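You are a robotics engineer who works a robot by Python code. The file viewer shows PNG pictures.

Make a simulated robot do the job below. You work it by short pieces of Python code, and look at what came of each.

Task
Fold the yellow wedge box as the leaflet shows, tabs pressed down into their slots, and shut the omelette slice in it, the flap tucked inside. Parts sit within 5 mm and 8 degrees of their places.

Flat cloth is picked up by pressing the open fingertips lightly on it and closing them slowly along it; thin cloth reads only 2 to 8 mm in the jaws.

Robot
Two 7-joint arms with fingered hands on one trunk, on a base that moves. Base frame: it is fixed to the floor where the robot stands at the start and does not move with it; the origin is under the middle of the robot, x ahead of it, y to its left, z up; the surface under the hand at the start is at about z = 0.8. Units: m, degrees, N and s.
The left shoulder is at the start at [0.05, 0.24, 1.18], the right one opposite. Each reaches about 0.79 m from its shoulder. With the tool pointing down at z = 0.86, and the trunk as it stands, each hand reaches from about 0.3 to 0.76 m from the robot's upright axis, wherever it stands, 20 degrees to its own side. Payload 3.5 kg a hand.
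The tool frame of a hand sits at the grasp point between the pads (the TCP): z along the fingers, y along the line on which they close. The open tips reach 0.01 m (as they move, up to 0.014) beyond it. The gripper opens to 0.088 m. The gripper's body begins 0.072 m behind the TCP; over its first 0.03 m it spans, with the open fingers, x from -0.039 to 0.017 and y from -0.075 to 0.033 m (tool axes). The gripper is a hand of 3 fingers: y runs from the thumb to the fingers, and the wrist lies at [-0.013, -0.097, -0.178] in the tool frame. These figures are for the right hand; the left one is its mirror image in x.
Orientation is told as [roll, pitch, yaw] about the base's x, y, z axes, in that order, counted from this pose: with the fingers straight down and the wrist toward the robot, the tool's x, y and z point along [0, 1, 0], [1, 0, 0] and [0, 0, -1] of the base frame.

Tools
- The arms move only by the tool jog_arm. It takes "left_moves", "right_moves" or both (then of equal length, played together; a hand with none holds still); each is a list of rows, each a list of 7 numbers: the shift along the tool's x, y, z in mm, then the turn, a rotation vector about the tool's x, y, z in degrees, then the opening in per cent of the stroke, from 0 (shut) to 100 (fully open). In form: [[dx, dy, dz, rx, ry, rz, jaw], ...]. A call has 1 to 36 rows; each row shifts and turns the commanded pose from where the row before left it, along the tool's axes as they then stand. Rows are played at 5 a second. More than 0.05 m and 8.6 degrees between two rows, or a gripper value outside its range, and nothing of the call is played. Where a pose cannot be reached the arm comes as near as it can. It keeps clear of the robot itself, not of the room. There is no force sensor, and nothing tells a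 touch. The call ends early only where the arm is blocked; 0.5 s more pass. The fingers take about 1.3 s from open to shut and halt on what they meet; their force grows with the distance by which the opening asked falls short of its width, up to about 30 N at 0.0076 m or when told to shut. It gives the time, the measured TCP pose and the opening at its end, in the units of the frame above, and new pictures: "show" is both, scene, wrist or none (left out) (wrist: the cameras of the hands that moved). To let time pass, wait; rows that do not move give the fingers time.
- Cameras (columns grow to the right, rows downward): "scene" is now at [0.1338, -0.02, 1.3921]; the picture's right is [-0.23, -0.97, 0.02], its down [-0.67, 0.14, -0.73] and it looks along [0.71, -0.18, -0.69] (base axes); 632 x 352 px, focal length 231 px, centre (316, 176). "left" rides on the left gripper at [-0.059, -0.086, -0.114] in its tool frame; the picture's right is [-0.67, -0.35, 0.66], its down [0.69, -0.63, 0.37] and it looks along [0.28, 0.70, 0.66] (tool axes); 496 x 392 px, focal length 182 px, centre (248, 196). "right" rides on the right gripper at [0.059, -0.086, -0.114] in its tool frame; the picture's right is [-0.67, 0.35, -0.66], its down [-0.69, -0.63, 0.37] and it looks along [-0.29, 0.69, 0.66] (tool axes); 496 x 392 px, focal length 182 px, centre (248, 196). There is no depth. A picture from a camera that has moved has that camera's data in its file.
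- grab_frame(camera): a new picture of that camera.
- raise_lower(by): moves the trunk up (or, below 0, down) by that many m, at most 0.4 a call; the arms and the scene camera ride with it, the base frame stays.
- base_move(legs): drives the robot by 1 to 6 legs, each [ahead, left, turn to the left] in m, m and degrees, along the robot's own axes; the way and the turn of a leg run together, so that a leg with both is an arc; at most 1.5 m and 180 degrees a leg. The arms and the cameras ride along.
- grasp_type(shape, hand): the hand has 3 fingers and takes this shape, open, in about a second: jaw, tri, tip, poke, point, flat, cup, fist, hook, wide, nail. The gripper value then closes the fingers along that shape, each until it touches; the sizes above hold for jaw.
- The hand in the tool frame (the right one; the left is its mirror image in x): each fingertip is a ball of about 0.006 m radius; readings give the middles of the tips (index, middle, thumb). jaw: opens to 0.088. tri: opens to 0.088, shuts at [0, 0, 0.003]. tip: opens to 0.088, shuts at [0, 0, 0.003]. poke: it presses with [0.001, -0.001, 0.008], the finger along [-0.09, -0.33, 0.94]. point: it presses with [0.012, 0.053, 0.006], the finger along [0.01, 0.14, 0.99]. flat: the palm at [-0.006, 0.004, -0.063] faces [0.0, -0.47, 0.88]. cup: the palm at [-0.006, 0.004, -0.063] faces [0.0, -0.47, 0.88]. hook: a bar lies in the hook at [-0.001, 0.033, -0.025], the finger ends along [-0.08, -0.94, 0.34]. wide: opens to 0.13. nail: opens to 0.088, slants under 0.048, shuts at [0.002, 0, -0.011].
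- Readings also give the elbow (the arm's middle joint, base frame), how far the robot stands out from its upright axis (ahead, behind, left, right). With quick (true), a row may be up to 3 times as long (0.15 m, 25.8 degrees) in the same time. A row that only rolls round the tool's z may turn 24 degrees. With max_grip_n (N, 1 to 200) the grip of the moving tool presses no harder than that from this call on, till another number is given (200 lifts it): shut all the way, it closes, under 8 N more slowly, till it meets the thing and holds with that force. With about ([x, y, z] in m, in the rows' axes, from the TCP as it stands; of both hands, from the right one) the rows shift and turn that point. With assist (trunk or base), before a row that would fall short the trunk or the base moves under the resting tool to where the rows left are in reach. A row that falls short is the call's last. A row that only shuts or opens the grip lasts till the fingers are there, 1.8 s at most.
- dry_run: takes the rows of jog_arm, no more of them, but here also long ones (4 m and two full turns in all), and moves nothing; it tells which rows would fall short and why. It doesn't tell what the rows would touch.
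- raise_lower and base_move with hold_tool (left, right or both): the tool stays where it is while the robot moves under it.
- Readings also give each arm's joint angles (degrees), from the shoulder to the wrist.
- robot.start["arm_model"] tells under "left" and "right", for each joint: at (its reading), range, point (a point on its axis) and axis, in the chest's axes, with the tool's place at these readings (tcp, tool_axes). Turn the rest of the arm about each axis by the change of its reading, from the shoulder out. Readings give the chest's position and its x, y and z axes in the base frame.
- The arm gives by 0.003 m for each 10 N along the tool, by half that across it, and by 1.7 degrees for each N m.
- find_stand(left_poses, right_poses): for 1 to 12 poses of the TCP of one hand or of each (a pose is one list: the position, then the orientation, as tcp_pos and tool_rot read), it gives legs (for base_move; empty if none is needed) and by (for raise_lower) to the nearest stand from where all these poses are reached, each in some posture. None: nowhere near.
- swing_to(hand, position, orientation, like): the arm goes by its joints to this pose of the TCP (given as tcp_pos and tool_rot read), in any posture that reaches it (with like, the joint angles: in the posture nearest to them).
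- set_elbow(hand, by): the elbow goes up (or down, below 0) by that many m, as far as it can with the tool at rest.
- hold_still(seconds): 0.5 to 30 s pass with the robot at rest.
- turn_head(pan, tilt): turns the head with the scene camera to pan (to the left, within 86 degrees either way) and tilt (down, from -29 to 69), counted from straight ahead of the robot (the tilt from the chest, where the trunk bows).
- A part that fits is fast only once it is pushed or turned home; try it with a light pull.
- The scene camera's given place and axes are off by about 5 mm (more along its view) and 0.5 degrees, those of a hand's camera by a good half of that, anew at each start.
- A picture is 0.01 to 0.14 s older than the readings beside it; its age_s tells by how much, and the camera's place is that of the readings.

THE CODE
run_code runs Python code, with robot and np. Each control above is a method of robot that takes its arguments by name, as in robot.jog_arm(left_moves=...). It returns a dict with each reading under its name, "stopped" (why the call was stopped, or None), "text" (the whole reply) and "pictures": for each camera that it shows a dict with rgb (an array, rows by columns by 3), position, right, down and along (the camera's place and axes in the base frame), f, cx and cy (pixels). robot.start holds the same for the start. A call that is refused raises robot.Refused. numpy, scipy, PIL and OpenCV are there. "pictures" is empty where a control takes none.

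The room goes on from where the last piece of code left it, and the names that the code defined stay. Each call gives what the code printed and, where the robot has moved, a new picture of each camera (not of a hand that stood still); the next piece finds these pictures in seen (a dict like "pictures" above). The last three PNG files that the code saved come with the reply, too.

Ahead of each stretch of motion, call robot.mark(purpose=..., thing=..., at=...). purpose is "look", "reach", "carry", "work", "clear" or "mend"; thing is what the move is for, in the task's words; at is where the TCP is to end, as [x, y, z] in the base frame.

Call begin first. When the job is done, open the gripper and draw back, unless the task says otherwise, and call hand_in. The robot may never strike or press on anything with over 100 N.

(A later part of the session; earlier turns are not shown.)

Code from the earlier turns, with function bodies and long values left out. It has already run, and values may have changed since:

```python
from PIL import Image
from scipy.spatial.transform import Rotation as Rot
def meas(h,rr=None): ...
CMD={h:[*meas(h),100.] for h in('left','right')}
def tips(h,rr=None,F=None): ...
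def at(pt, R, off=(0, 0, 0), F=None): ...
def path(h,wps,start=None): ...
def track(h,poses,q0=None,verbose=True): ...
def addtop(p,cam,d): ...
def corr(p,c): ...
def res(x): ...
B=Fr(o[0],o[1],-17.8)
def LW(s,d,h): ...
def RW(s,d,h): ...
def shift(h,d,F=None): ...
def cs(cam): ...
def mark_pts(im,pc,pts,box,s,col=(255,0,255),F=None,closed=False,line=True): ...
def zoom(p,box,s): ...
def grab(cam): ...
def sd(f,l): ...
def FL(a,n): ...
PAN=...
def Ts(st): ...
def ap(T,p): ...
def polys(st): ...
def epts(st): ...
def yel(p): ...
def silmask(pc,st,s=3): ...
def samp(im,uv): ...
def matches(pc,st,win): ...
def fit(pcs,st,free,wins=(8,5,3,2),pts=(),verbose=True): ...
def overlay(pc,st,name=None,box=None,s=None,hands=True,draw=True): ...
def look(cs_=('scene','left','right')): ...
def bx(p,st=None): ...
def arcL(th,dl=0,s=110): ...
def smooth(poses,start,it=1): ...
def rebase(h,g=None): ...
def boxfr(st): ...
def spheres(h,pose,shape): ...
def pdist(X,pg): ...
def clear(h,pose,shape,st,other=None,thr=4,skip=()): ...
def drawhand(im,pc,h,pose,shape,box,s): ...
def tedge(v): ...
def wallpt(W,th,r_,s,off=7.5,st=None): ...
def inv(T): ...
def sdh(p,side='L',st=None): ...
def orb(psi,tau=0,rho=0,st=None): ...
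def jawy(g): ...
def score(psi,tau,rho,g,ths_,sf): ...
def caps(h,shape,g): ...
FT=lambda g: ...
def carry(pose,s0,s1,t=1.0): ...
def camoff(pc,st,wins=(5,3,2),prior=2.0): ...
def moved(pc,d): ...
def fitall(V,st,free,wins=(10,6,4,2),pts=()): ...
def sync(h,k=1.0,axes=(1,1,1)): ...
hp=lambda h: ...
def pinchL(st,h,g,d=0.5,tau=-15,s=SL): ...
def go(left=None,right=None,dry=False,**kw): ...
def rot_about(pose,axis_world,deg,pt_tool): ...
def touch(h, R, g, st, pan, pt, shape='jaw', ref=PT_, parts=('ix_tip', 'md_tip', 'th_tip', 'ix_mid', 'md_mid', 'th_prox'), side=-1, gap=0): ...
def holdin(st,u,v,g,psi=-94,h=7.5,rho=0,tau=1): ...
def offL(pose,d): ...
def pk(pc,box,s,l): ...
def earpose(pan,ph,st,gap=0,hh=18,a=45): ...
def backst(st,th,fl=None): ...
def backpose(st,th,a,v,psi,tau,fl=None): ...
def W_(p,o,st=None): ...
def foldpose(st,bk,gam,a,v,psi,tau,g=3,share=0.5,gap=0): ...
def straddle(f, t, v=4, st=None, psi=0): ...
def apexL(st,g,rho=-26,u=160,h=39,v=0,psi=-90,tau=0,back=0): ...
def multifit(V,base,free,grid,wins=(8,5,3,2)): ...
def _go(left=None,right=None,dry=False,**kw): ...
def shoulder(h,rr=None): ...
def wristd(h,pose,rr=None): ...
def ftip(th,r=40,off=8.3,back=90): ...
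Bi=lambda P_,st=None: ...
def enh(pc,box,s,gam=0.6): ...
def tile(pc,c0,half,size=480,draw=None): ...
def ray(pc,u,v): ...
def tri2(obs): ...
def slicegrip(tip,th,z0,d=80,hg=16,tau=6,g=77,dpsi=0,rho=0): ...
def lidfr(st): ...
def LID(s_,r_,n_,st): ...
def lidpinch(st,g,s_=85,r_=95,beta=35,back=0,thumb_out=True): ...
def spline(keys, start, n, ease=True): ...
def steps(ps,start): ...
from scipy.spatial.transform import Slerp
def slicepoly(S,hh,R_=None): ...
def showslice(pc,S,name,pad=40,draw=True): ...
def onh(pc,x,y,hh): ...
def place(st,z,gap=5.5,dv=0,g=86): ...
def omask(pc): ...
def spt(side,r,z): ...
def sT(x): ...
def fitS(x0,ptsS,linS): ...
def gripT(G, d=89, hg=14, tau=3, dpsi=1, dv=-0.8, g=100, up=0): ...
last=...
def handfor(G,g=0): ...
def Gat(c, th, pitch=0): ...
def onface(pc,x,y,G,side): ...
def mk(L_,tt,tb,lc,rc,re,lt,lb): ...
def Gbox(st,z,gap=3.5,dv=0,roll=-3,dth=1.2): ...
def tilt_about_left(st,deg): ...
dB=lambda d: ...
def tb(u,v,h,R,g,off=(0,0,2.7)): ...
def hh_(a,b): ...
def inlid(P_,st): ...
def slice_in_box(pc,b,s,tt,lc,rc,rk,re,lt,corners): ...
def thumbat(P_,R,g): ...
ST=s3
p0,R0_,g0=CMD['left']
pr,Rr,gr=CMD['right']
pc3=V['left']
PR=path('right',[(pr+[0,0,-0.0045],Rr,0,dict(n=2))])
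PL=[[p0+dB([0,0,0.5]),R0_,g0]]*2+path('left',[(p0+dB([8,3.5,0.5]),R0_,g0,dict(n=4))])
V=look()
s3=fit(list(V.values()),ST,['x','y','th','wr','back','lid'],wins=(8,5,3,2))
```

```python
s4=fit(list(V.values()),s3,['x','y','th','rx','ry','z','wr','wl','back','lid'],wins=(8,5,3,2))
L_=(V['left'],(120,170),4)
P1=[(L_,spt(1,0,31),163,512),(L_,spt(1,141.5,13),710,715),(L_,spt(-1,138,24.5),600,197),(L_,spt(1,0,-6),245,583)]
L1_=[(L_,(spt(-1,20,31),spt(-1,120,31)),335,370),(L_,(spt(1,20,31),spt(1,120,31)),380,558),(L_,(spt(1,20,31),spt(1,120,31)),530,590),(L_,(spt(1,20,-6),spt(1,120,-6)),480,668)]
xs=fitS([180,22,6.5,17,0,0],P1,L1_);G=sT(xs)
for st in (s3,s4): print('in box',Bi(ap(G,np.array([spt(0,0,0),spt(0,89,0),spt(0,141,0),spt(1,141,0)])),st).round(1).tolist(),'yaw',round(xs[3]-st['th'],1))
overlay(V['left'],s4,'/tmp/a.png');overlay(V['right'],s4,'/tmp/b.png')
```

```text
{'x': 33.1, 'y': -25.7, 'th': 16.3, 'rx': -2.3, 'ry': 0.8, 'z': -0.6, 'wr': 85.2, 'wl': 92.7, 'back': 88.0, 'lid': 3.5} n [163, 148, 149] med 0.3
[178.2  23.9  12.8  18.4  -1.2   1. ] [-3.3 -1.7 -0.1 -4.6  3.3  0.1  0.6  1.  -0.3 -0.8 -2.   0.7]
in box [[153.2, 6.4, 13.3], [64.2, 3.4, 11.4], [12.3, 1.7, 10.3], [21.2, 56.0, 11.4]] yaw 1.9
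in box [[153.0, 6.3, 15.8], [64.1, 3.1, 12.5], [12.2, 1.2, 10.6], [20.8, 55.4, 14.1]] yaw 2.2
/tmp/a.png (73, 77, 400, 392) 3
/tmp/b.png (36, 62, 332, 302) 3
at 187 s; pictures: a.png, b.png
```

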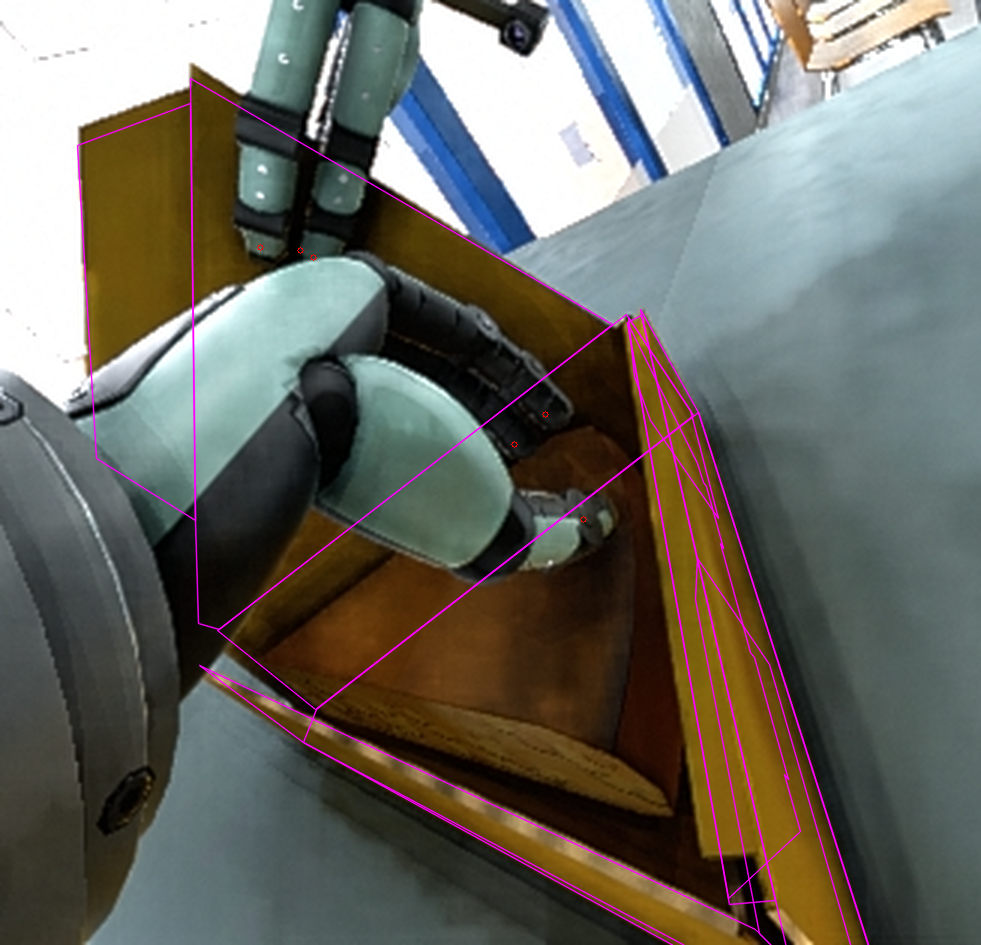

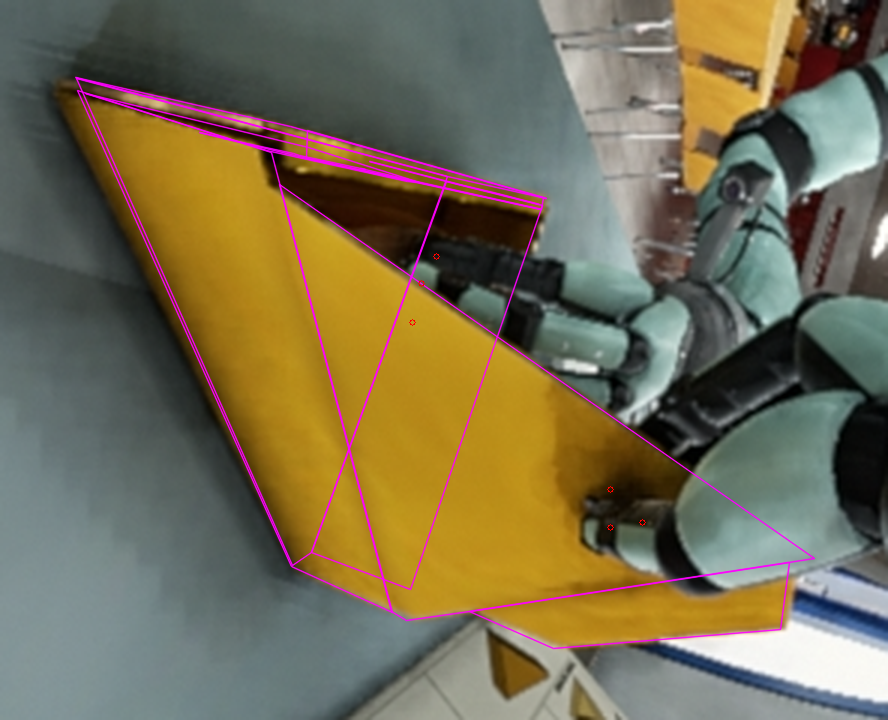

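```python
ST=dict(s3,wl=89,back=87)
def inleft(P_,st):
    # distance inside the left wall's inner face, and height along it
    T=inv(Ts(st)['wl']);q=ap(T,P_);return q[...,2],(q[...,:2]-[2.4,80.3])@np.array([0.394,0.919])
Fp=np.array(PAN['flap'][3]);edge=np.concatenate([np.linspace(Fp[0],Fp[1],20),np.linspace(Fp[1],Fp[2],40),np.linspace(Fp[2],Fp[3],20)]);edge_o=edge+[0,0,-2]
for wr in (90,92.5):
  for psi in (85,90,95,100,105):
    o=[]
    for tot in np.arange(135,181,1.):
        st=dict(ST,wr=wr,lid=tot-wr,flap=psi);d,hh=inleft(ap(Ts(st)['flap'],edge_o),st);m=hh<52.5
        if m.any(): o.append((tot-90,d[m].min()))
    o=np.array(o);print(wr,psi,'enters at',o[0,0],'gap there',o[0,1].round(1),'min',o[:,1].min().round(1),'at',o[o[:,1].argmin(),0],'end',o[-1,1].round(1))
st=dict(ST,wr=90,lid=90,flap=90);print(Bi(polys(st)['lid']).round(1),Bi(polys(st)['flap']).round(1))
```

```text
90 85 enters at 64.0 gap there -3.4 min -3.4 at 66.0 end 0.4
90 90 enters at 63.0 gap there -1.2 min -1.2 at 65.0 end 2.8
90 95 enters at 63.0 gap there 1.1 min 1.1 at 64.0 end 3.2
90 100 enters at 62.0 gap there 3.4 min 3.2 at 90.0 end 3.2
90 105 enters at 61.0 gap there 5.8 min 3.2 at 90.0 end 3.2
92.5 85 enters at 64.0 gap there -4.9 min -5.0 at 66.0 end -1.2
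92.5 90 enters at 63.0 gap there -2.7 min -2.8 at 65.0 end 1.2
92.5 95 enters at 62.0 gap there -0.5 min -0.5 at 64.0 end 1.6
92.5 100 enters at 62.0 gap there 1.8 min 1.7 at 90.0 end 1.7
92.5 105 enters at 61.0 gap there 4.2 min 1.7 at 90.0 end 1.7
[[  8.3 -77.8  51.7]
 [  9.3  72.1  51.7]
 [136.8  18.   51.7]
 [175.3   1.2  51.7]
 [175.2  -6.2  51.7]] [[136.8  18.   51.7]
 [115.9  26.9  24.2]
 [ 29.7  63.5  24.2]
 [ 15.3  69.6  51.7]]
at 187 s; pictures: none, as the robot has not moved
```

```python
p0,R0_,g0=CMD['left'];pr,Rr,gr=CMD['right'];Gb=Ts(ST)['floor'][:3,:3]
Rk=orb(-95,18,-4)
k1=[p0+dB([-1,0,16]),R0_,22];k2=tb(42,28,88,Slerp([0,1],Rot.from_matrix([R0_,Rk]))(0.5).as_matrix(),12);k3=tb(58,72,122,Rk,2)
PL=spline([(k1,0.25),(k2,0.62),(k3,1)],CMD['left'],8)
PR=[[pr,Rr,0]]+path('right',[(pr+[0,0,0.0045],Rr,0,dict(n=2))])
for a in PL: print(Bi(B.l(a[0])).round(),round(wristd('left',a)),clear('left',a,'jaw',ST,thr=6),hh_(a,PR[-1]))
robot.mark(purpose='reach',thing='tuck flap of the lid',at=PL[-1][0].tolist())
go(left=PL,right=PR)
V=look()
s3=fit(list(V.values()),dict(ST,wr=88,lid=0),['x','y','th','wr','wl','back','lid'],wins=(8,5,3,2))
overlay(V['left'],s3,'/tmp/a.png');overlay(V['scene'],s3,'/tmp/b.png',draw=False);overlay(V['right'],s3,'/tmp/c.png')
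print(inlid(tips('right'),s3).round(1))
```

```text
[ 35. -14.  58.] 465 {} (np.float64(28.3), 'md_prox', 'ix_tip')
[ 35. -14.  66.] 462 {} (np.float64(23.2), 'md_prox', 'ix_tip')
[36. -6. 74.] 457 {} (np.float64(23.1), 'md_prox', 'ix_tip')
[39. 12. 82.] 449 {} (np.float64(30.9), 'ix_prox', 'ix_prox')
[43. 30. 91.] 442 {} (np.float64(42.0), 'ix_prox', 'ix_prox')
[ 47.  44. 101.] 437 {} (np.float64(53.3), 'ix_prox', 'ix_prox')
[ 52.  58. 112.] 433 {} (np.float64(65.5), 'ix_prox', 'md_prox')
[ 58.  73. 125.] 431 {} (np.float64(78.5), 'ix_prox', 'md_prox')
t 188.7 stopped None
left tcp [ 65.8  64.4 122.9] err [-2.5  3.8 -1.2] rot err [-0.9  0.4  0. ] open 0.0028 q [44.8, 32.2, -37.1, 99.7, 98.9, -68.7, -10.5]
   tips [[62.1, 57.5, 122.2], [75.5, 59.3, 121.7], [64.8, 68.0, 120.5]] tool [[-0.0048, 0.0054, 0.003], [0.0087, 0.0062, 0.0027], [-0.0002, -0.0043, 0.0011]]
right tcp [120.  -53.5 139.6] err [ 0.7  2.4 -0.5] rot err [-0.   0.2  0.2] open 0.0 q [46.8, 54.4, -42.4, 92.4, 139.6, -65.6, -112.3]
   tips [[116.2, -51.7, 133.8], [123.7, -44.9, 144.5], [124.7, -57.2, 137.7]] tool [[0.0056, 0.0036, 0.0026], [-0.0091, 0.0039, 0.0039], [0.0007, -0.006, 0.0017]]
{'x': 35.7, 'y': -28.0, 'th': 16.7, 'wr': 88.0, 'wl': 83.3, 'back': 87.9, 'lid': 1.2} n [152, 98, 171] med 0.44
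/tmp/a.png (151, 127, 394, 319) 4
/tmp/b.png (294, 116, 405, 251) 7
/tmp/c.png (30, 62, 332, 302) 3
[[76.  82.5  7.9]
 [86.1 93.3  8.5]
 [78.9 86.6 -1.6]]
at 189 s; pictures: scene, left, a.png, b.png, c.png
```

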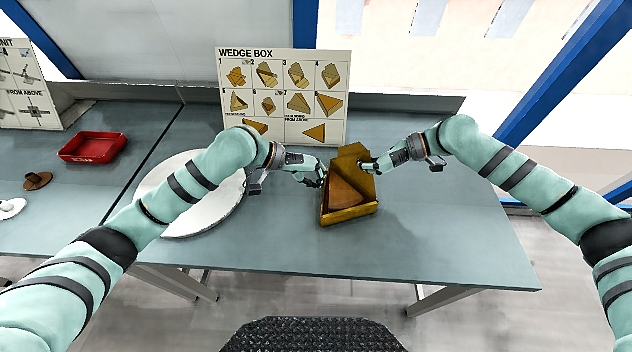

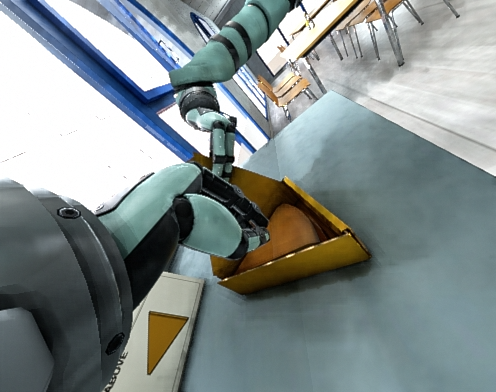

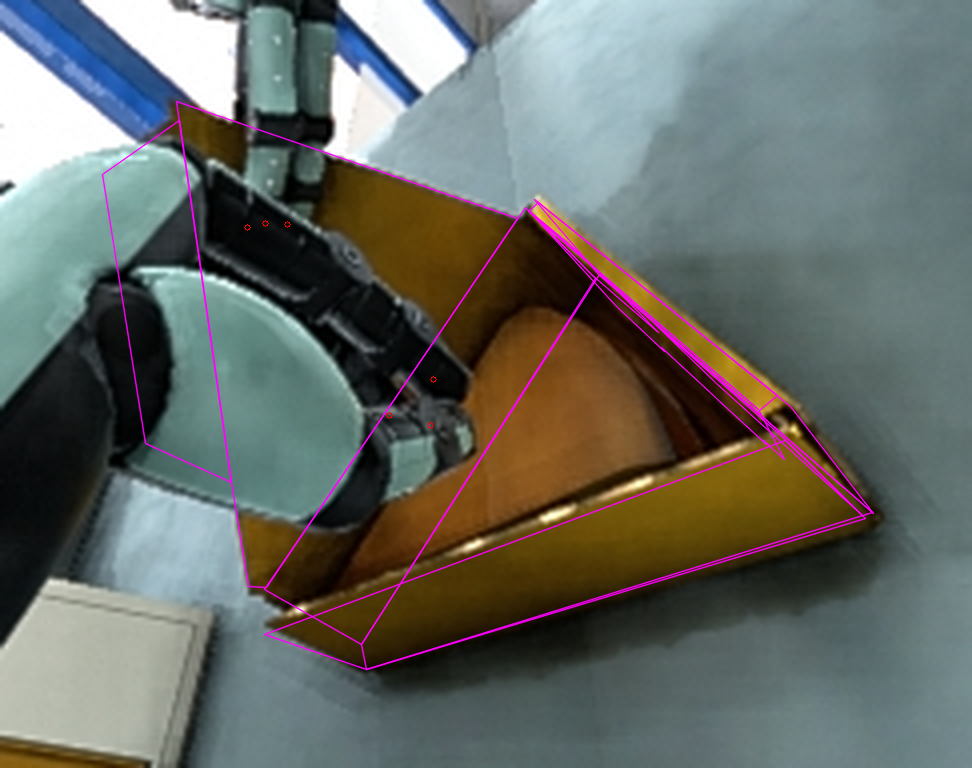

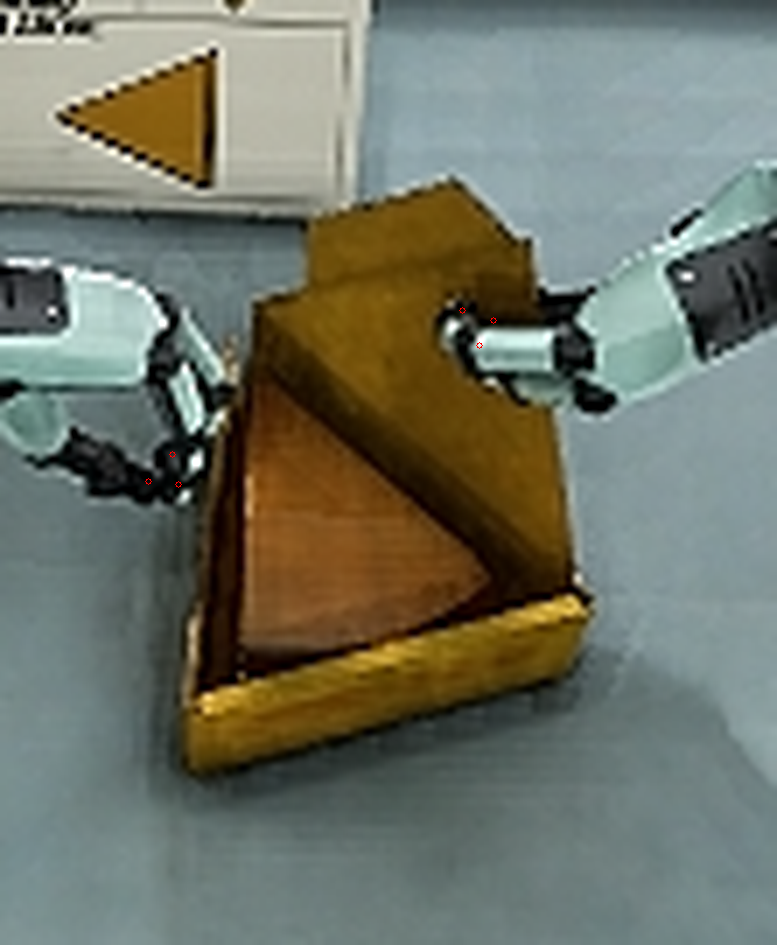

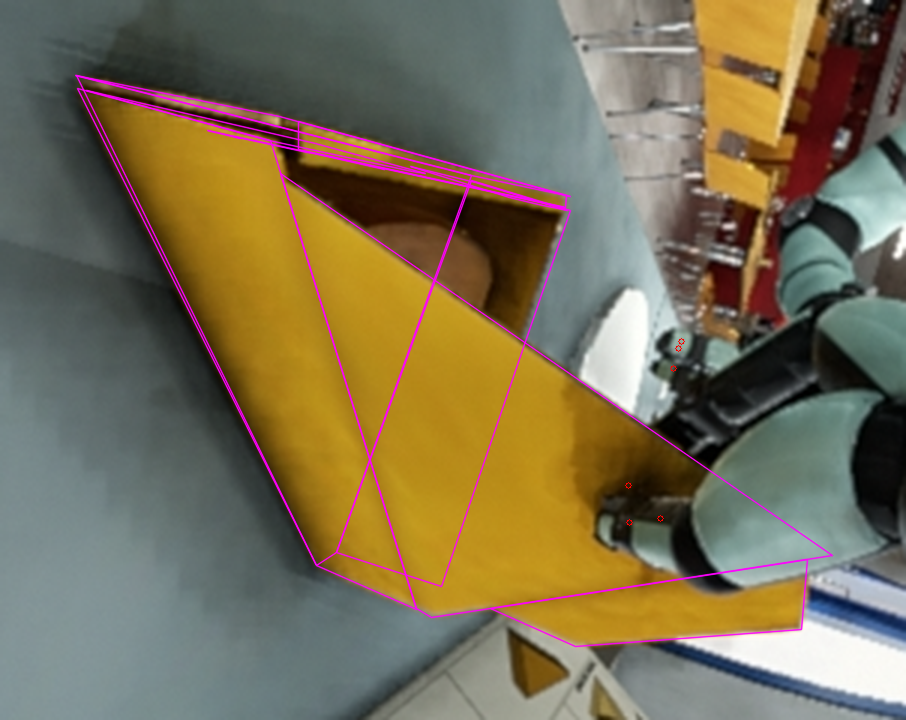

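```python
for cs in (('scene','right'),('left',),('right',)): fit([V[c] for c in cs],dict(s3,wl=88),['x','y','th','wr','lid'],wins=(5,3,2))
ST=dict(s3,x=34.8,y=-27.0,th=16.7,wl=89,wr=88,lid=0.5,back=87)
def H4(pose):
    H_=np.eye(4);H_[:3,:3]=B.R.T@pose[1];H_[:3,3]=B.l(pose[0]);return H_
HL=inv(Ts(ST)['lid'])@H4(CMD['right'])
print(inlid(B.l(CMD['right'][0]),ST))
def rpose(st,g=0):
    H_=Ts(st)['lid']@HL;return [B.w(H_[:3,3]),B.R@H_[:3,:3],g]
def lidst(tot,psi=0,st=None):
    wr=np.interp(tot,[88,115],[88,92]);return dict(st or ST,wr=wr,lid=tot-wr,flap=psi)
cA=np.array([140.0,-222.5,0]);cB=np.array([186.676,-98.258,0]);cdir=(cB-cA)/np.linalg.norm(cB-cA);mdir=np.array([cdir[1],-cdir[0],0]);print(mdir)
cA=np.array([137.925,-227.95,0])
def FP(c,a): return cA+cdir*c+mdir*a
def poke(st,tau,c=42,a=18,gap=0,psi=-100,rho=-4):
    R=orb(psi,tau,rho,st);return touch('left',R,0,st,'flap',FP(c,a),ref=(2,0,2.7),gap=gap)
def contact(pose,st):
    X,rr_,nn=spheres('left',pose,'jaw');d=pdist(X,polys(st)['flap'])-rr_;i=d.argmin();q=ap(inv(Ts(st)['flap']),X[i])-cA
    return str(nn[i]),round(q@cdir),round(q@mdir)
TOT=142
for psi_,tau in ((0,16),(20,16),(40,18),(60,21),(80,24),(92,26),(102,28)):
    st=lidst(TOT,psi_);p=poke(st,tau)
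    print(psi_,Bi(B.l(p[0])).round(),contact(p,st),round(wristd('left',p)),clear('left',p,'jaw',st,thr=5),hh_(p,rpose(st)),clear('right',rpose(st),'jaw',st,thr=4))
for tot in (150,158):
    st=lidst(tot,103);p=poke(st,28)
    print(tot,Bi(B.l(p[0])).round(),contact(p,st),clear('left',p,'jaw',st,thr=8),hh_(p,rpose(st)),clear('right',rpose(st),'jaw',st,thr=10))
track('right',[rpose(lidst(t)) for t in (95,105,115,125,135,142,150,158)]);
```

```text
{'x': 35.8, 'y': -27.9, 'th': 16.7, 'wr': 88.2, 'lid': 0.9} n [150, 172] med 0.39
{'x': 33.2, 'y': -24.6, 'th': 16.8, 'wr': 85.4, 'lid': 2.0} n [101] med 0.08
{'x': 35.9, 'y': -28.1, 'th': 16.8, 'wr': 88.1, 'lid': 1.2} n [169] med 0.25
[75.67304209 88.85088612  2.55577188]
[ 0.93611783 -0.35168651  0.        ]
0 [ 66.  44. 139.] ('th_tip', 40, 22) 458 {'th_tip:flap': 0.8} (np.float64(26.5), 'ix_tip', 'th_prox') {'ix_tip:lid': 1.5, 'md_tip:lid': 1.8, 'th_prox:lid': 2.6, 'th_tip:lid': -3.6}
20 [ 65.  51. 133.] ('th_tip', 40, 23) 455 {'ix_tip:flap': 5.0, 'th_tip:flap': 0.8} (np.float64(24.8), 'ix_tip', 'md_tip') {'ix_tip:lid': 1.5, 'md_tip:lid': 1.8, 'th_prox:lid': 2.6, 'th_tip:lid': -3.6}
40 [ 63.  56. 126.] ('th_tip', 41, 24) 452 {'ix_tip:flap': 1.1, 'th_tip:flap': 0.8} (np.float64(21.3), 'ix_tip', 'md_tip') {'ix_tip:lid': 1.5, 'md_tip:lid': 1.8, 'th_prox:lid': 2.6, 'th_tip:lid': -3.6}
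60 [ 61.  58. 120.] ('ix_tip', 35, 13) 450 {'ix_tip:flap': 0.8, 'th_tip:flap': 4.2} (np.float64(19.5), 'ix_tip', 'md_tip') {'ix_tip:lid': 1.5, 'md_tip:lid': 1.8, 'th_prox:lid': 2.6, 'th_tip:lid': -3.6}
80 [ 58.  59. 115.] ('ix_tip', 35, 14) 450 {'ix_tip:flap': 0.8, 'md_tip:flap': 4.6} (np.float64(16.6), 'ix_tip', 'md_tip') {'ix_tip:lid': 1.5, 'md_tip:lid': 1.8, 'th_prox:lid': 2.6, 'th_tip:lid': -3.6}
92 [ 56.  58. 111.] ('ix_tip', 35, 15) 450 {'ix_tip:flap': 0.8, 'md_tip:flap': 3.8} (np.float64(14.0), 'ix_tip', 'md_tip') {'ix_tip:lid': 1.5, 'md_tip:lid': 1.8, 'th_prox:lid': 2.6, 'th_tip:lid': -3.6}
102 [ 54.  57. 108.] ('ix_tip', 35, 16) 451 {'ix_tip:flap': 0.8, 'md_tip:flap': 3.0} (np.float64(11.4), 'ix_tip', 'md_tip') {'ix_tip:lid': 1.5, 'md_tip:lid': 1.8, 'th_prox:lid': 2.6, 'th_tip:lid': -3.6}
150 [51. 63. 93.] ('ix_tip', 35, 16) {'ix_mid:flap': 3.9, 'ix_mid:lid': 4.0, 'ix_tip:flap': 0.8, 'ix_tip:lid': 5.2, 'md_mid:flap': 6.3, 'md_mid:lid': 6.3, 'md_tip:flap': 2.8, 'md_tip:lid': 5.9} (np.float64(11.2), 'ix_tip', 'md_tip') {'ix_mid:lid': 5.7, 'ix_tip:lid': 1.5, 'md_mid:flap': 7.6, 'md_mid:lid': 6.0, 'md_tip:flap': 8.2, 'md_tip:lid': 1.8, 'th_prox:lid': 2.6, 'th_tip:lid': -3.6}
158 [50. 67. 78.] ('ix_tip', 35, 16) {'ix_mid:flap': 2.3, 'ix_mid:lid': 2.3, 'ix_tip:flap': 0.8, 'ix_tip:lid': 3.5, 'md_mid:flap': 4.6, 'md_mid:lid': 4.7, 'md_tip:flap': 2.9, 'md_tip:lid': 5.5} (np.float64(11.2), 'ix_tip', 'md_tip') {'ix_mid:back': 3.9, 'ix_mid:el': 4.5, 'ix_mid:inner': 3.0, 'ix_mid:lid': 5.7, 'ix_mid:strip': 3.0, 'ix_prox:back': 2.9, 'ix_prox:el': 3.5, 'ix_prox:inner': 2.0, 'ix_prox:strip': 2.0, 'ix_tip:lid': 1.5, 'md_mid:flap': 7.6, 'md_mid:inner': 10.0, 'md_mid:lid': 6.0, 'md_mid:strip': 10.0, 'md_prox:inner': 9.0, 'md_prox:strip': 9.0, 'md_tip:flap': 8.2, 'md_tip:lid': 1.8,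 'th_prox:lid': 2.6, 'th_tip:lid': -3.6}
[  48.   56.  -45.   98.  130.  -61. -109.] 0.0 [-148. -380.  269.]
[  50.   57.  -48.  106.  114.  -57. -100.] 0.0 [-144. -382.  277.]
[ 51.  56. -51. 113.  96. -58. -88.] 0.0 [-138. -376.  276.]
[ 52.  53. -54. 118.  81. -64. -77.] 0.0 [-132. -364.  268.]
[ 52.  49. -57. 121.  69. -73. -69.] 0.0 [-125. -348.  255.]
[ 52.  46. -60. 122.  62. -80. -64.] 0.0 [-120. -335.  245.]
[ 52.  42. -64. 122.  55. -87. -60.] 0.0 [-117. -318.  231.]
[ 51.  38. -68. 121.  48. -95. -58.] 0.0 [-117. -302.  218.]
at 189 s; pictures: none, as the robot has not moved
```

```python
ST['lid']=2.3
HL=inv(Ts(ST)['lid'])@H4(CMD['right'])
def lidst(tot,psi=0,st=None):
    wr=np.interp(tot,[90,115],[88,92]);return dict(st or ST,wr=wr,lid=tot-wr,flap=psi)
tots=[96,103,111,119,127,134,139,142]
PR=[rpose(lidst(t)) for t in tots]
s0=poke(lidst(TOT,0),16,a=17,gap=4)
k1=[s0[0]+dB([-2,26,18]),s0[1],0];k2=[s0[0]+dB([0,5,24]),s0[1],0]
PL=spline([(k1,0.45),(k2,0.75),(s0,1)],CMD['left'],9);PR+=[PR[-1]];tots+=[142]
for a,b,t in zip(PL,PR,tots): print(t,Bi(B.l(a[0])).round(),clear('left',a,'jaw',lidst(t),thr=12),hh_(a,b))
F_=[poke(lidst(TOT,p_),tau,a=a_) for p_,tau,a_ in ((6,16,17),(18,16,17),(31,17,18),(44,18,20),(57,20,22),(70,23,23),(82,25,23),(92,27,23))]
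F_=smooth(F_,s0)
print(steps(PL+F_,CMD['left']));print(steps(PR,CMD['right']))
robot.mark(purpose='work',thing='lid tipped over, to fold its tuck flap',at=PR[-1][0].tolist())
go(left=PL,right=PR)
V=look()
s3=fit(list(V.values()),lidst(TOT,0),['x','y','th','wr','lid','flap'],wins=(12,8,5,3,2))
overlay(V['left'],s3,'/tmp/a.png');overlay(V['scene'],s3,'/tmp/b.png');overlay(V['right'],s3,'/tmp/c.png')
print(inlid(tips('right'),s3).round(1),contact(CMD['left'],s3),clear('left',CMD['left'],'jaw',s3,thr=12))
```

```text
96 [ 60.  74. 136.] {} (np.float64(67.5), 'ix_prox', 'md_prox')
103 [ 62.  72. 146.] {} (np.float64(57.6), 'ix_prox', 'md_prox')
111 [ 63.  70. 154.] {} (np.float64(52.8), 'ix_prox', 'md_prox')
119 [ 64.  67. 159.] {} (np.float64(46.3), 'ix_tip', 'md_prox')
127 [ 65.  61. 162.] {'ix_tip:flap': 9.4, 'md_tip:flap': 8.0} (np.float64(42.4), 'ix_tip', 'md_mid')
134 [ 66.  51. 165.] {'ix_tip:flap': 6.2, 'md_tip:flap': 11.7, 'th_tip:flap': 5.8} (np.float64(42.6), 'ix_tip', 'md_mid')
139 [ 66.  45. 165.] {} (np.float64(41.1), 'ix_tip', 'th_prox')
142 [ 66.  42. 156.] {} (np.float64(34.8), 'ix_tip', 'th_prox')
142 [ 66.  41. 141.] {'th_prox:flap': 11.7, 'th_tip:flap': 4.8} (np.float64(25.9), 'ix_tip', 'th_prox')
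[(12, np.float64(1.3)), (10, np.float64(1.3)), (8, np.float64(1.3)), (6, np.float64(1.3)), (7, np.float64(0.1)), (10, np.float64(0.0)), (6, np.float64(0.0)), (9, np.float64(0.0)), (15, np.float64(0.0)), (6, np.float64(0.0)), (6, np.float64(0.0)), (6, np.float64(1.0)), (6, np.float64(1.0)), (6, np.float64(2.0)), (5, np.float64(3.0)), (5, np.float64(2.0)), (4, np.float64(2.0))]
[(10, np.float64(5.7)), (12, np.float64(7.0)), (14, np.float64(8.0)), (13, np.float64(8.0)), (12, np.float64(8.0)), (11, np.float64(7.0)), (8, np.float64(5.0)), (5, np.float64(3.0)), (0, np.float64(0.0))]
t 191.8 stopped None
left tcp [ 86.2  35.2 139.4] err [-0.4  3.8 -1.5] rot err [-0.9  0.1  0.3] open 0.0 q [53.1, 27.4, -38.9, 90.8, 103.5, -73.3, -12.1]
   tips [[81.2, 34.8, 137.5], [96.1, 32.6, 135.1], [87.9, 35.6, 137.9]] tool [[-0.0049, -0.0008, 0.0021], [0.0098, 0.0024, 0.0045], [0.0018, -0.0006, 0.0013]]
right tcp [ 72.2   2.3 106.3] err [-0.1  2.   0.2] rot err [0.2 0.1 0.2] open 0.0 q [56.9, 49.0, -64.8, 122.5, 62.8, -73.6, -62.0]
   tips [[73.4, -3.2, 99.9], [74.1, 12.0, 108.1], [76.5, -1.8, 108.6]] tool [[0.0079, 0.0016, 0.0029], [-0.0094, 0.0023, 0.0026], [0.0021, -0.0057, 0.002]]
{'x': 32.5, 'y': -24.1, 'th': 16.2, 'wr': 88.0, 'lid': 52.3, 'flap': -0.4} n [124, 144, 163] med 0.17
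/tmp/a.png (205, 161, 437, 345) 4
/tmp/b.png (295, 135, 404, 251) 8
/tmp/c.png (92, 58, 328, 302) 3
[[74.2 82.5  5.1]
 [84.5 96.4  6.1]
 [77.5 87.4 -2.2]] ('th_tip', 40, 21) {'ix_tip:flap': 8.8, 'th_prox:flap': 8.1, 'th_tip:flap': 0.6}
at 193 s; pictures: scene, right, left, a.png, b.png, c.png
```

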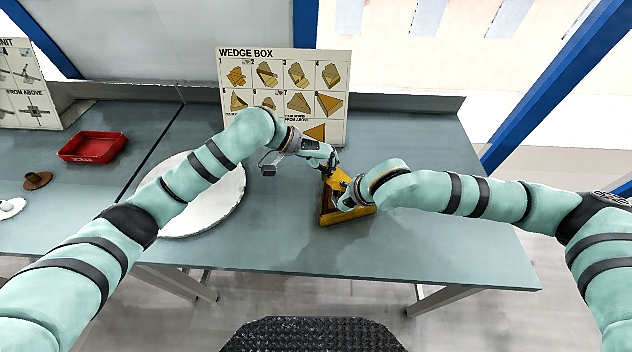

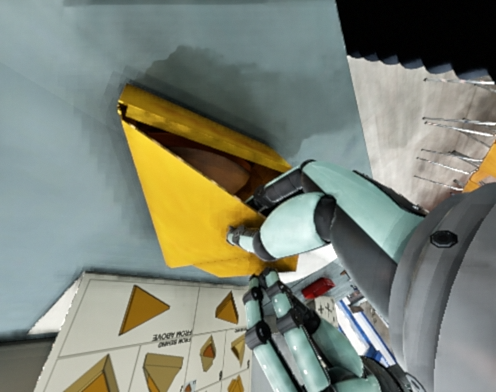

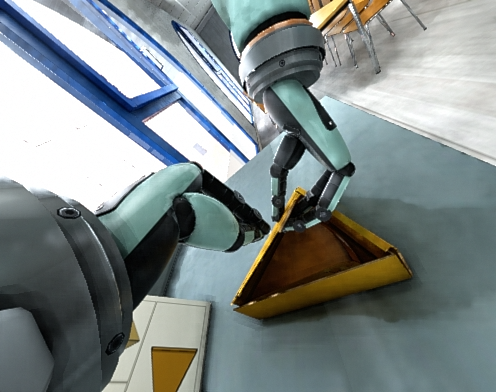

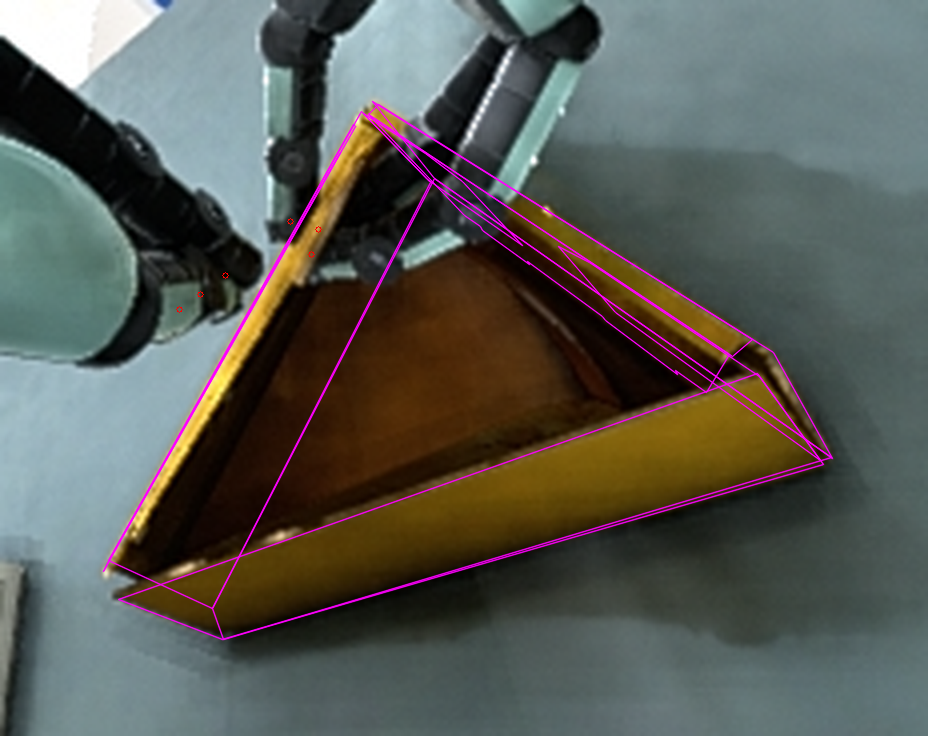

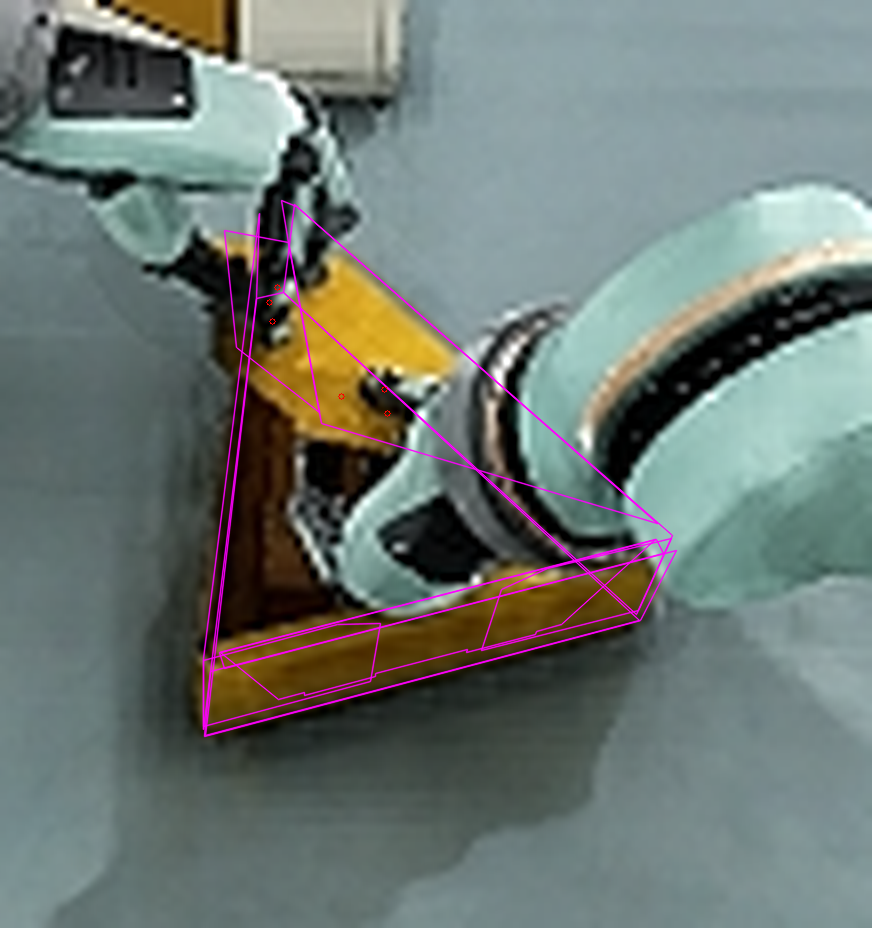

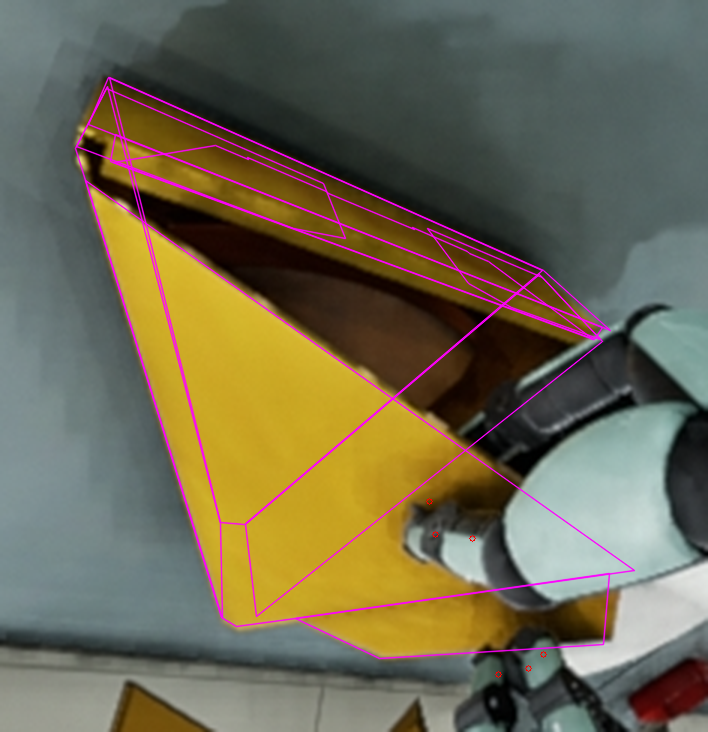

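```python
def inflap(P_,st):
    q=ap(inv(Ts(st)['flap']),np.array(P_))-cA;return np.stack([q@cdir,q@mdir,q[...,2]],-1)
def incr(P_,st):
    q=ap(inv(Ts(st)['lid']),np.array(P_))-cA;return np.stack([q@cdir,q@mdir,q[...,2]],-1)
print(inflap(tips('left'),s3).round(1),incr(tips('right'),s3).round(1))
for cs in (('scene','right'),('left',),('right',)): fit([V[c] for c in cs],s3,['x','y','th','wr','lid'],wins=(5,3,2))
print(last['text'])
```

```text
[[ 35.1  19.2  -8. ]
 [ 49.3  19.5 -13.4]
 [ 40.9  21.4 -10.7]] [[ 45.1 -32.4   5.1]
 [ 42.1 -15.3   6.1]
 [ 43.8 -26.6  -2.2]]
{'x': 32.9, 'y': -25.0, 'th': 16.2, 'wr': 89.1, 'lid': 51.2} n [127, 156] med 0.18
{'x': 32.2, 'y': -23.6, 'th': 16.2, 'wr': 87.8, 'lid': 52.4} n [220] med 0.1
{'x': 32.9, 'y': -25.1, 'th': 16.2, 'wr': 89.2, 'lid': 51.1} n [156] med 0.14
time: 191.8
left_tcp_pos: [0.573, -0.3741, 0.9394]
left_tool_rot: [-4.2, -16.9, -100.7]
left_opening: 0.0
left_shape: jaw
left_fingertips: [[-0.0049, -0.0008, 0.0021], [0.0098, 0.0024, 0.0045], [0.0018, -0.0006, 0.0013]]
left_joint angles: [53.1, 27.4, -38.9, 90.8, 103.5, -73.3, -12.1]
left_elbow: [0.5079, 0.0177, 1.0141]
right_tcp_pos: [0.5496, -0.4011, 0.9063]
right_tool_rot: [-48.1, 48.5, 117.3]
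right_opening: 0.0
right_shape: jaw
right_fingertips: [[0.0079, 0.0016, 0.0029], [-0.0094, 0.0023, 0.0026], [0.0021, -0.0057, 0.002]]
right_joint angles: [56.9, 49.0, -64.8, 122.5, 62.8, -73.6, -62.0]
right_elbow: [0.27, -0.6709, 1.0708]
left joints allow a turn about the tool's z of: [220.0, -120.0]
right joints allow a turn about the tool's z of: [140.0, -180.0]
trunk travel left (down, up): [-0.258, 0.197]
robot x, y, heading: [0.1279, -0.1939, -18.0]
stands out: [0.539, 0.247, 0.395, 0.472]
chest position: [0.133, -0.1982, 1.1813]
chest axes: [[0.9463, -0.3052, -0.1069], [0.307, 0.9517, 0.0], [0.1017, -0.0328, 0.9943]]
head pan, tilt: [0.0, 45.9]
at 193 s; pictures: none, as the robot has not moved
```

```python
ST=dict(s3,flap=0)
IXT=np.array([-4.9,0.0,2.5])
offL=meas('left')[0]-CMD['left'][0];offL=0.8*offL
def flappoke(st,psi_,tau,a=19.5,c=35,off=8.6,head=-100):
    t=np.radians(psi_);q=cA+cdir*c+mdir*(a*np.cos(t)+off*np.sin(t))+np.array([0,0,1])*(a*np.sin(t)-off*np.cos(t))
    R=orb(head,tau,-4,st);return [at(ap(Ts(st)['lid'],q),R,IXT)-offL,R,0]
F_=[flappoke(ST,p_,tau) for p_,tau in ((6,16),(17,17),(29,19),(41,23),(53,27),(64,31),(74,35),(84,38),(92,41))]
print(steps(F_,CMD['left']));track('left',F_[::4])
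for p in F_[::2]: print(Bi(B.l(p[0])).round(),hh_(p,CMD['right']))
robot.mark(purpose='work',thing='tuck flap of the lid, folded down',at=F_[-1][0].tolist())
go(left=F_)
V=look()
s3=fit(list(V.values()),dict(ST,flap=92),['x','y','th','wr','lid','flap'],wins=(12,8,5,3,2))
overlay(V['left'],s3,'/tmp/a.png');overlay(V['left'],s3,'/tmp/b.png',draw=False);overlay(V['right'],s3,'/tmp/c.png')
print(incr(tips('right'),s3).round(1),inflap(tips('left'),s3).round(1))
```

```text
[(4, np.float64(0.5)), (4, np.float64(1.0)), (5, np.float64(2.0)), (5, np.float64(4.0)), (5, np.float64(4.0)), (4, np.float64(4.0)), (4, np.float64(4.0)), (4, np.float64(3.0)), (3, np.float64(3.0))]
[ 54.  27. -39.  90. 104. -74. -13.] 0.0 [-92. 386. 217.]
[ 44.  26. -33.  91. 108. -70. -26.] 0.0 [-127.  393.  179.]
[ 35.  20. -26.  87. 116. -68. -44.] 0.0 [-166.  376.  141.]
[ 68.  42. 141.] (np.float64(27.0), 'ix_tip', 'md_tip')
[ 66.  47. 134.] (np.float64(24.1), 'ix_tip', 'md_tip')
[ 63.  51. 127.] (np.float64(20.0), 'ix_tip', 'md_tip')
[ 59.  51. 120.] (np.float64(15.4), 'ix_tip', 'md_tip')
[ 56.  48. 114.] (np.float64(10.1), 'ix_tip', 'md_tip')
t 195.2 stopped None
left tcp [ 71.2  41.3 116. ] err [-1.3  3.5  2.1] rot err [-0.9  0.3  0.3] open 0.0 q [34.9, 21.0, -26.3, 88.3, 117.5, -66.7, -44.5]
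   tips [[65.6, 41.6, 112.9], [82.0, 36.2, 114.0], [74.3, 40.0, 115.6]] tool [[-0.0054, -0.0028, 0.0021], [0.0105, 0.0034, 0.0049], [0.003, 0.001, 0.0012]]
right tcp [ 72.4   1.6 104.4] err [ 0.2  1.3 -1.7] rot err [-0.   0.2  0.3] open 0.0 q [56.8, 49.1, -64.9, 122.3, 62.9, -73.4, -62.3]
   tips [[73.7, -1.7, 98.6], [73.9, 12.2, 99.6], [76.3, -0.6, 106.8]] tool [[0.0056, 0.0022, 0.0031], [-0.007, 0.0078, 0.0053], [0.0004, -0.0046, 0.002]]
{'x': 55.5, 'y': -57.1, 'th': 36.0, 'wr': 87.0, 'lid': 54.6, 'flap': 102.4} n [98, 32, 169] med 0.49
/tmp/a.png (184, 159, 424, 392) 4
/tmp/b.png (184, 159, 424, 392) 4
/tmp/c.png (18, 92, 303, 296) 4
[[ 40.6 -11.4  18.8]
 [ 44.6   1.5  22.3]
 [ 39.5  -7.1  11.4]] [[ 40.6  17.8 -39.1]
 [ 52.2   8.  -30.9]
 [ 46.2  10.9 -36.4]]
at 196 s; pictures: scene, right, left, a.png, b.png, c.png
```

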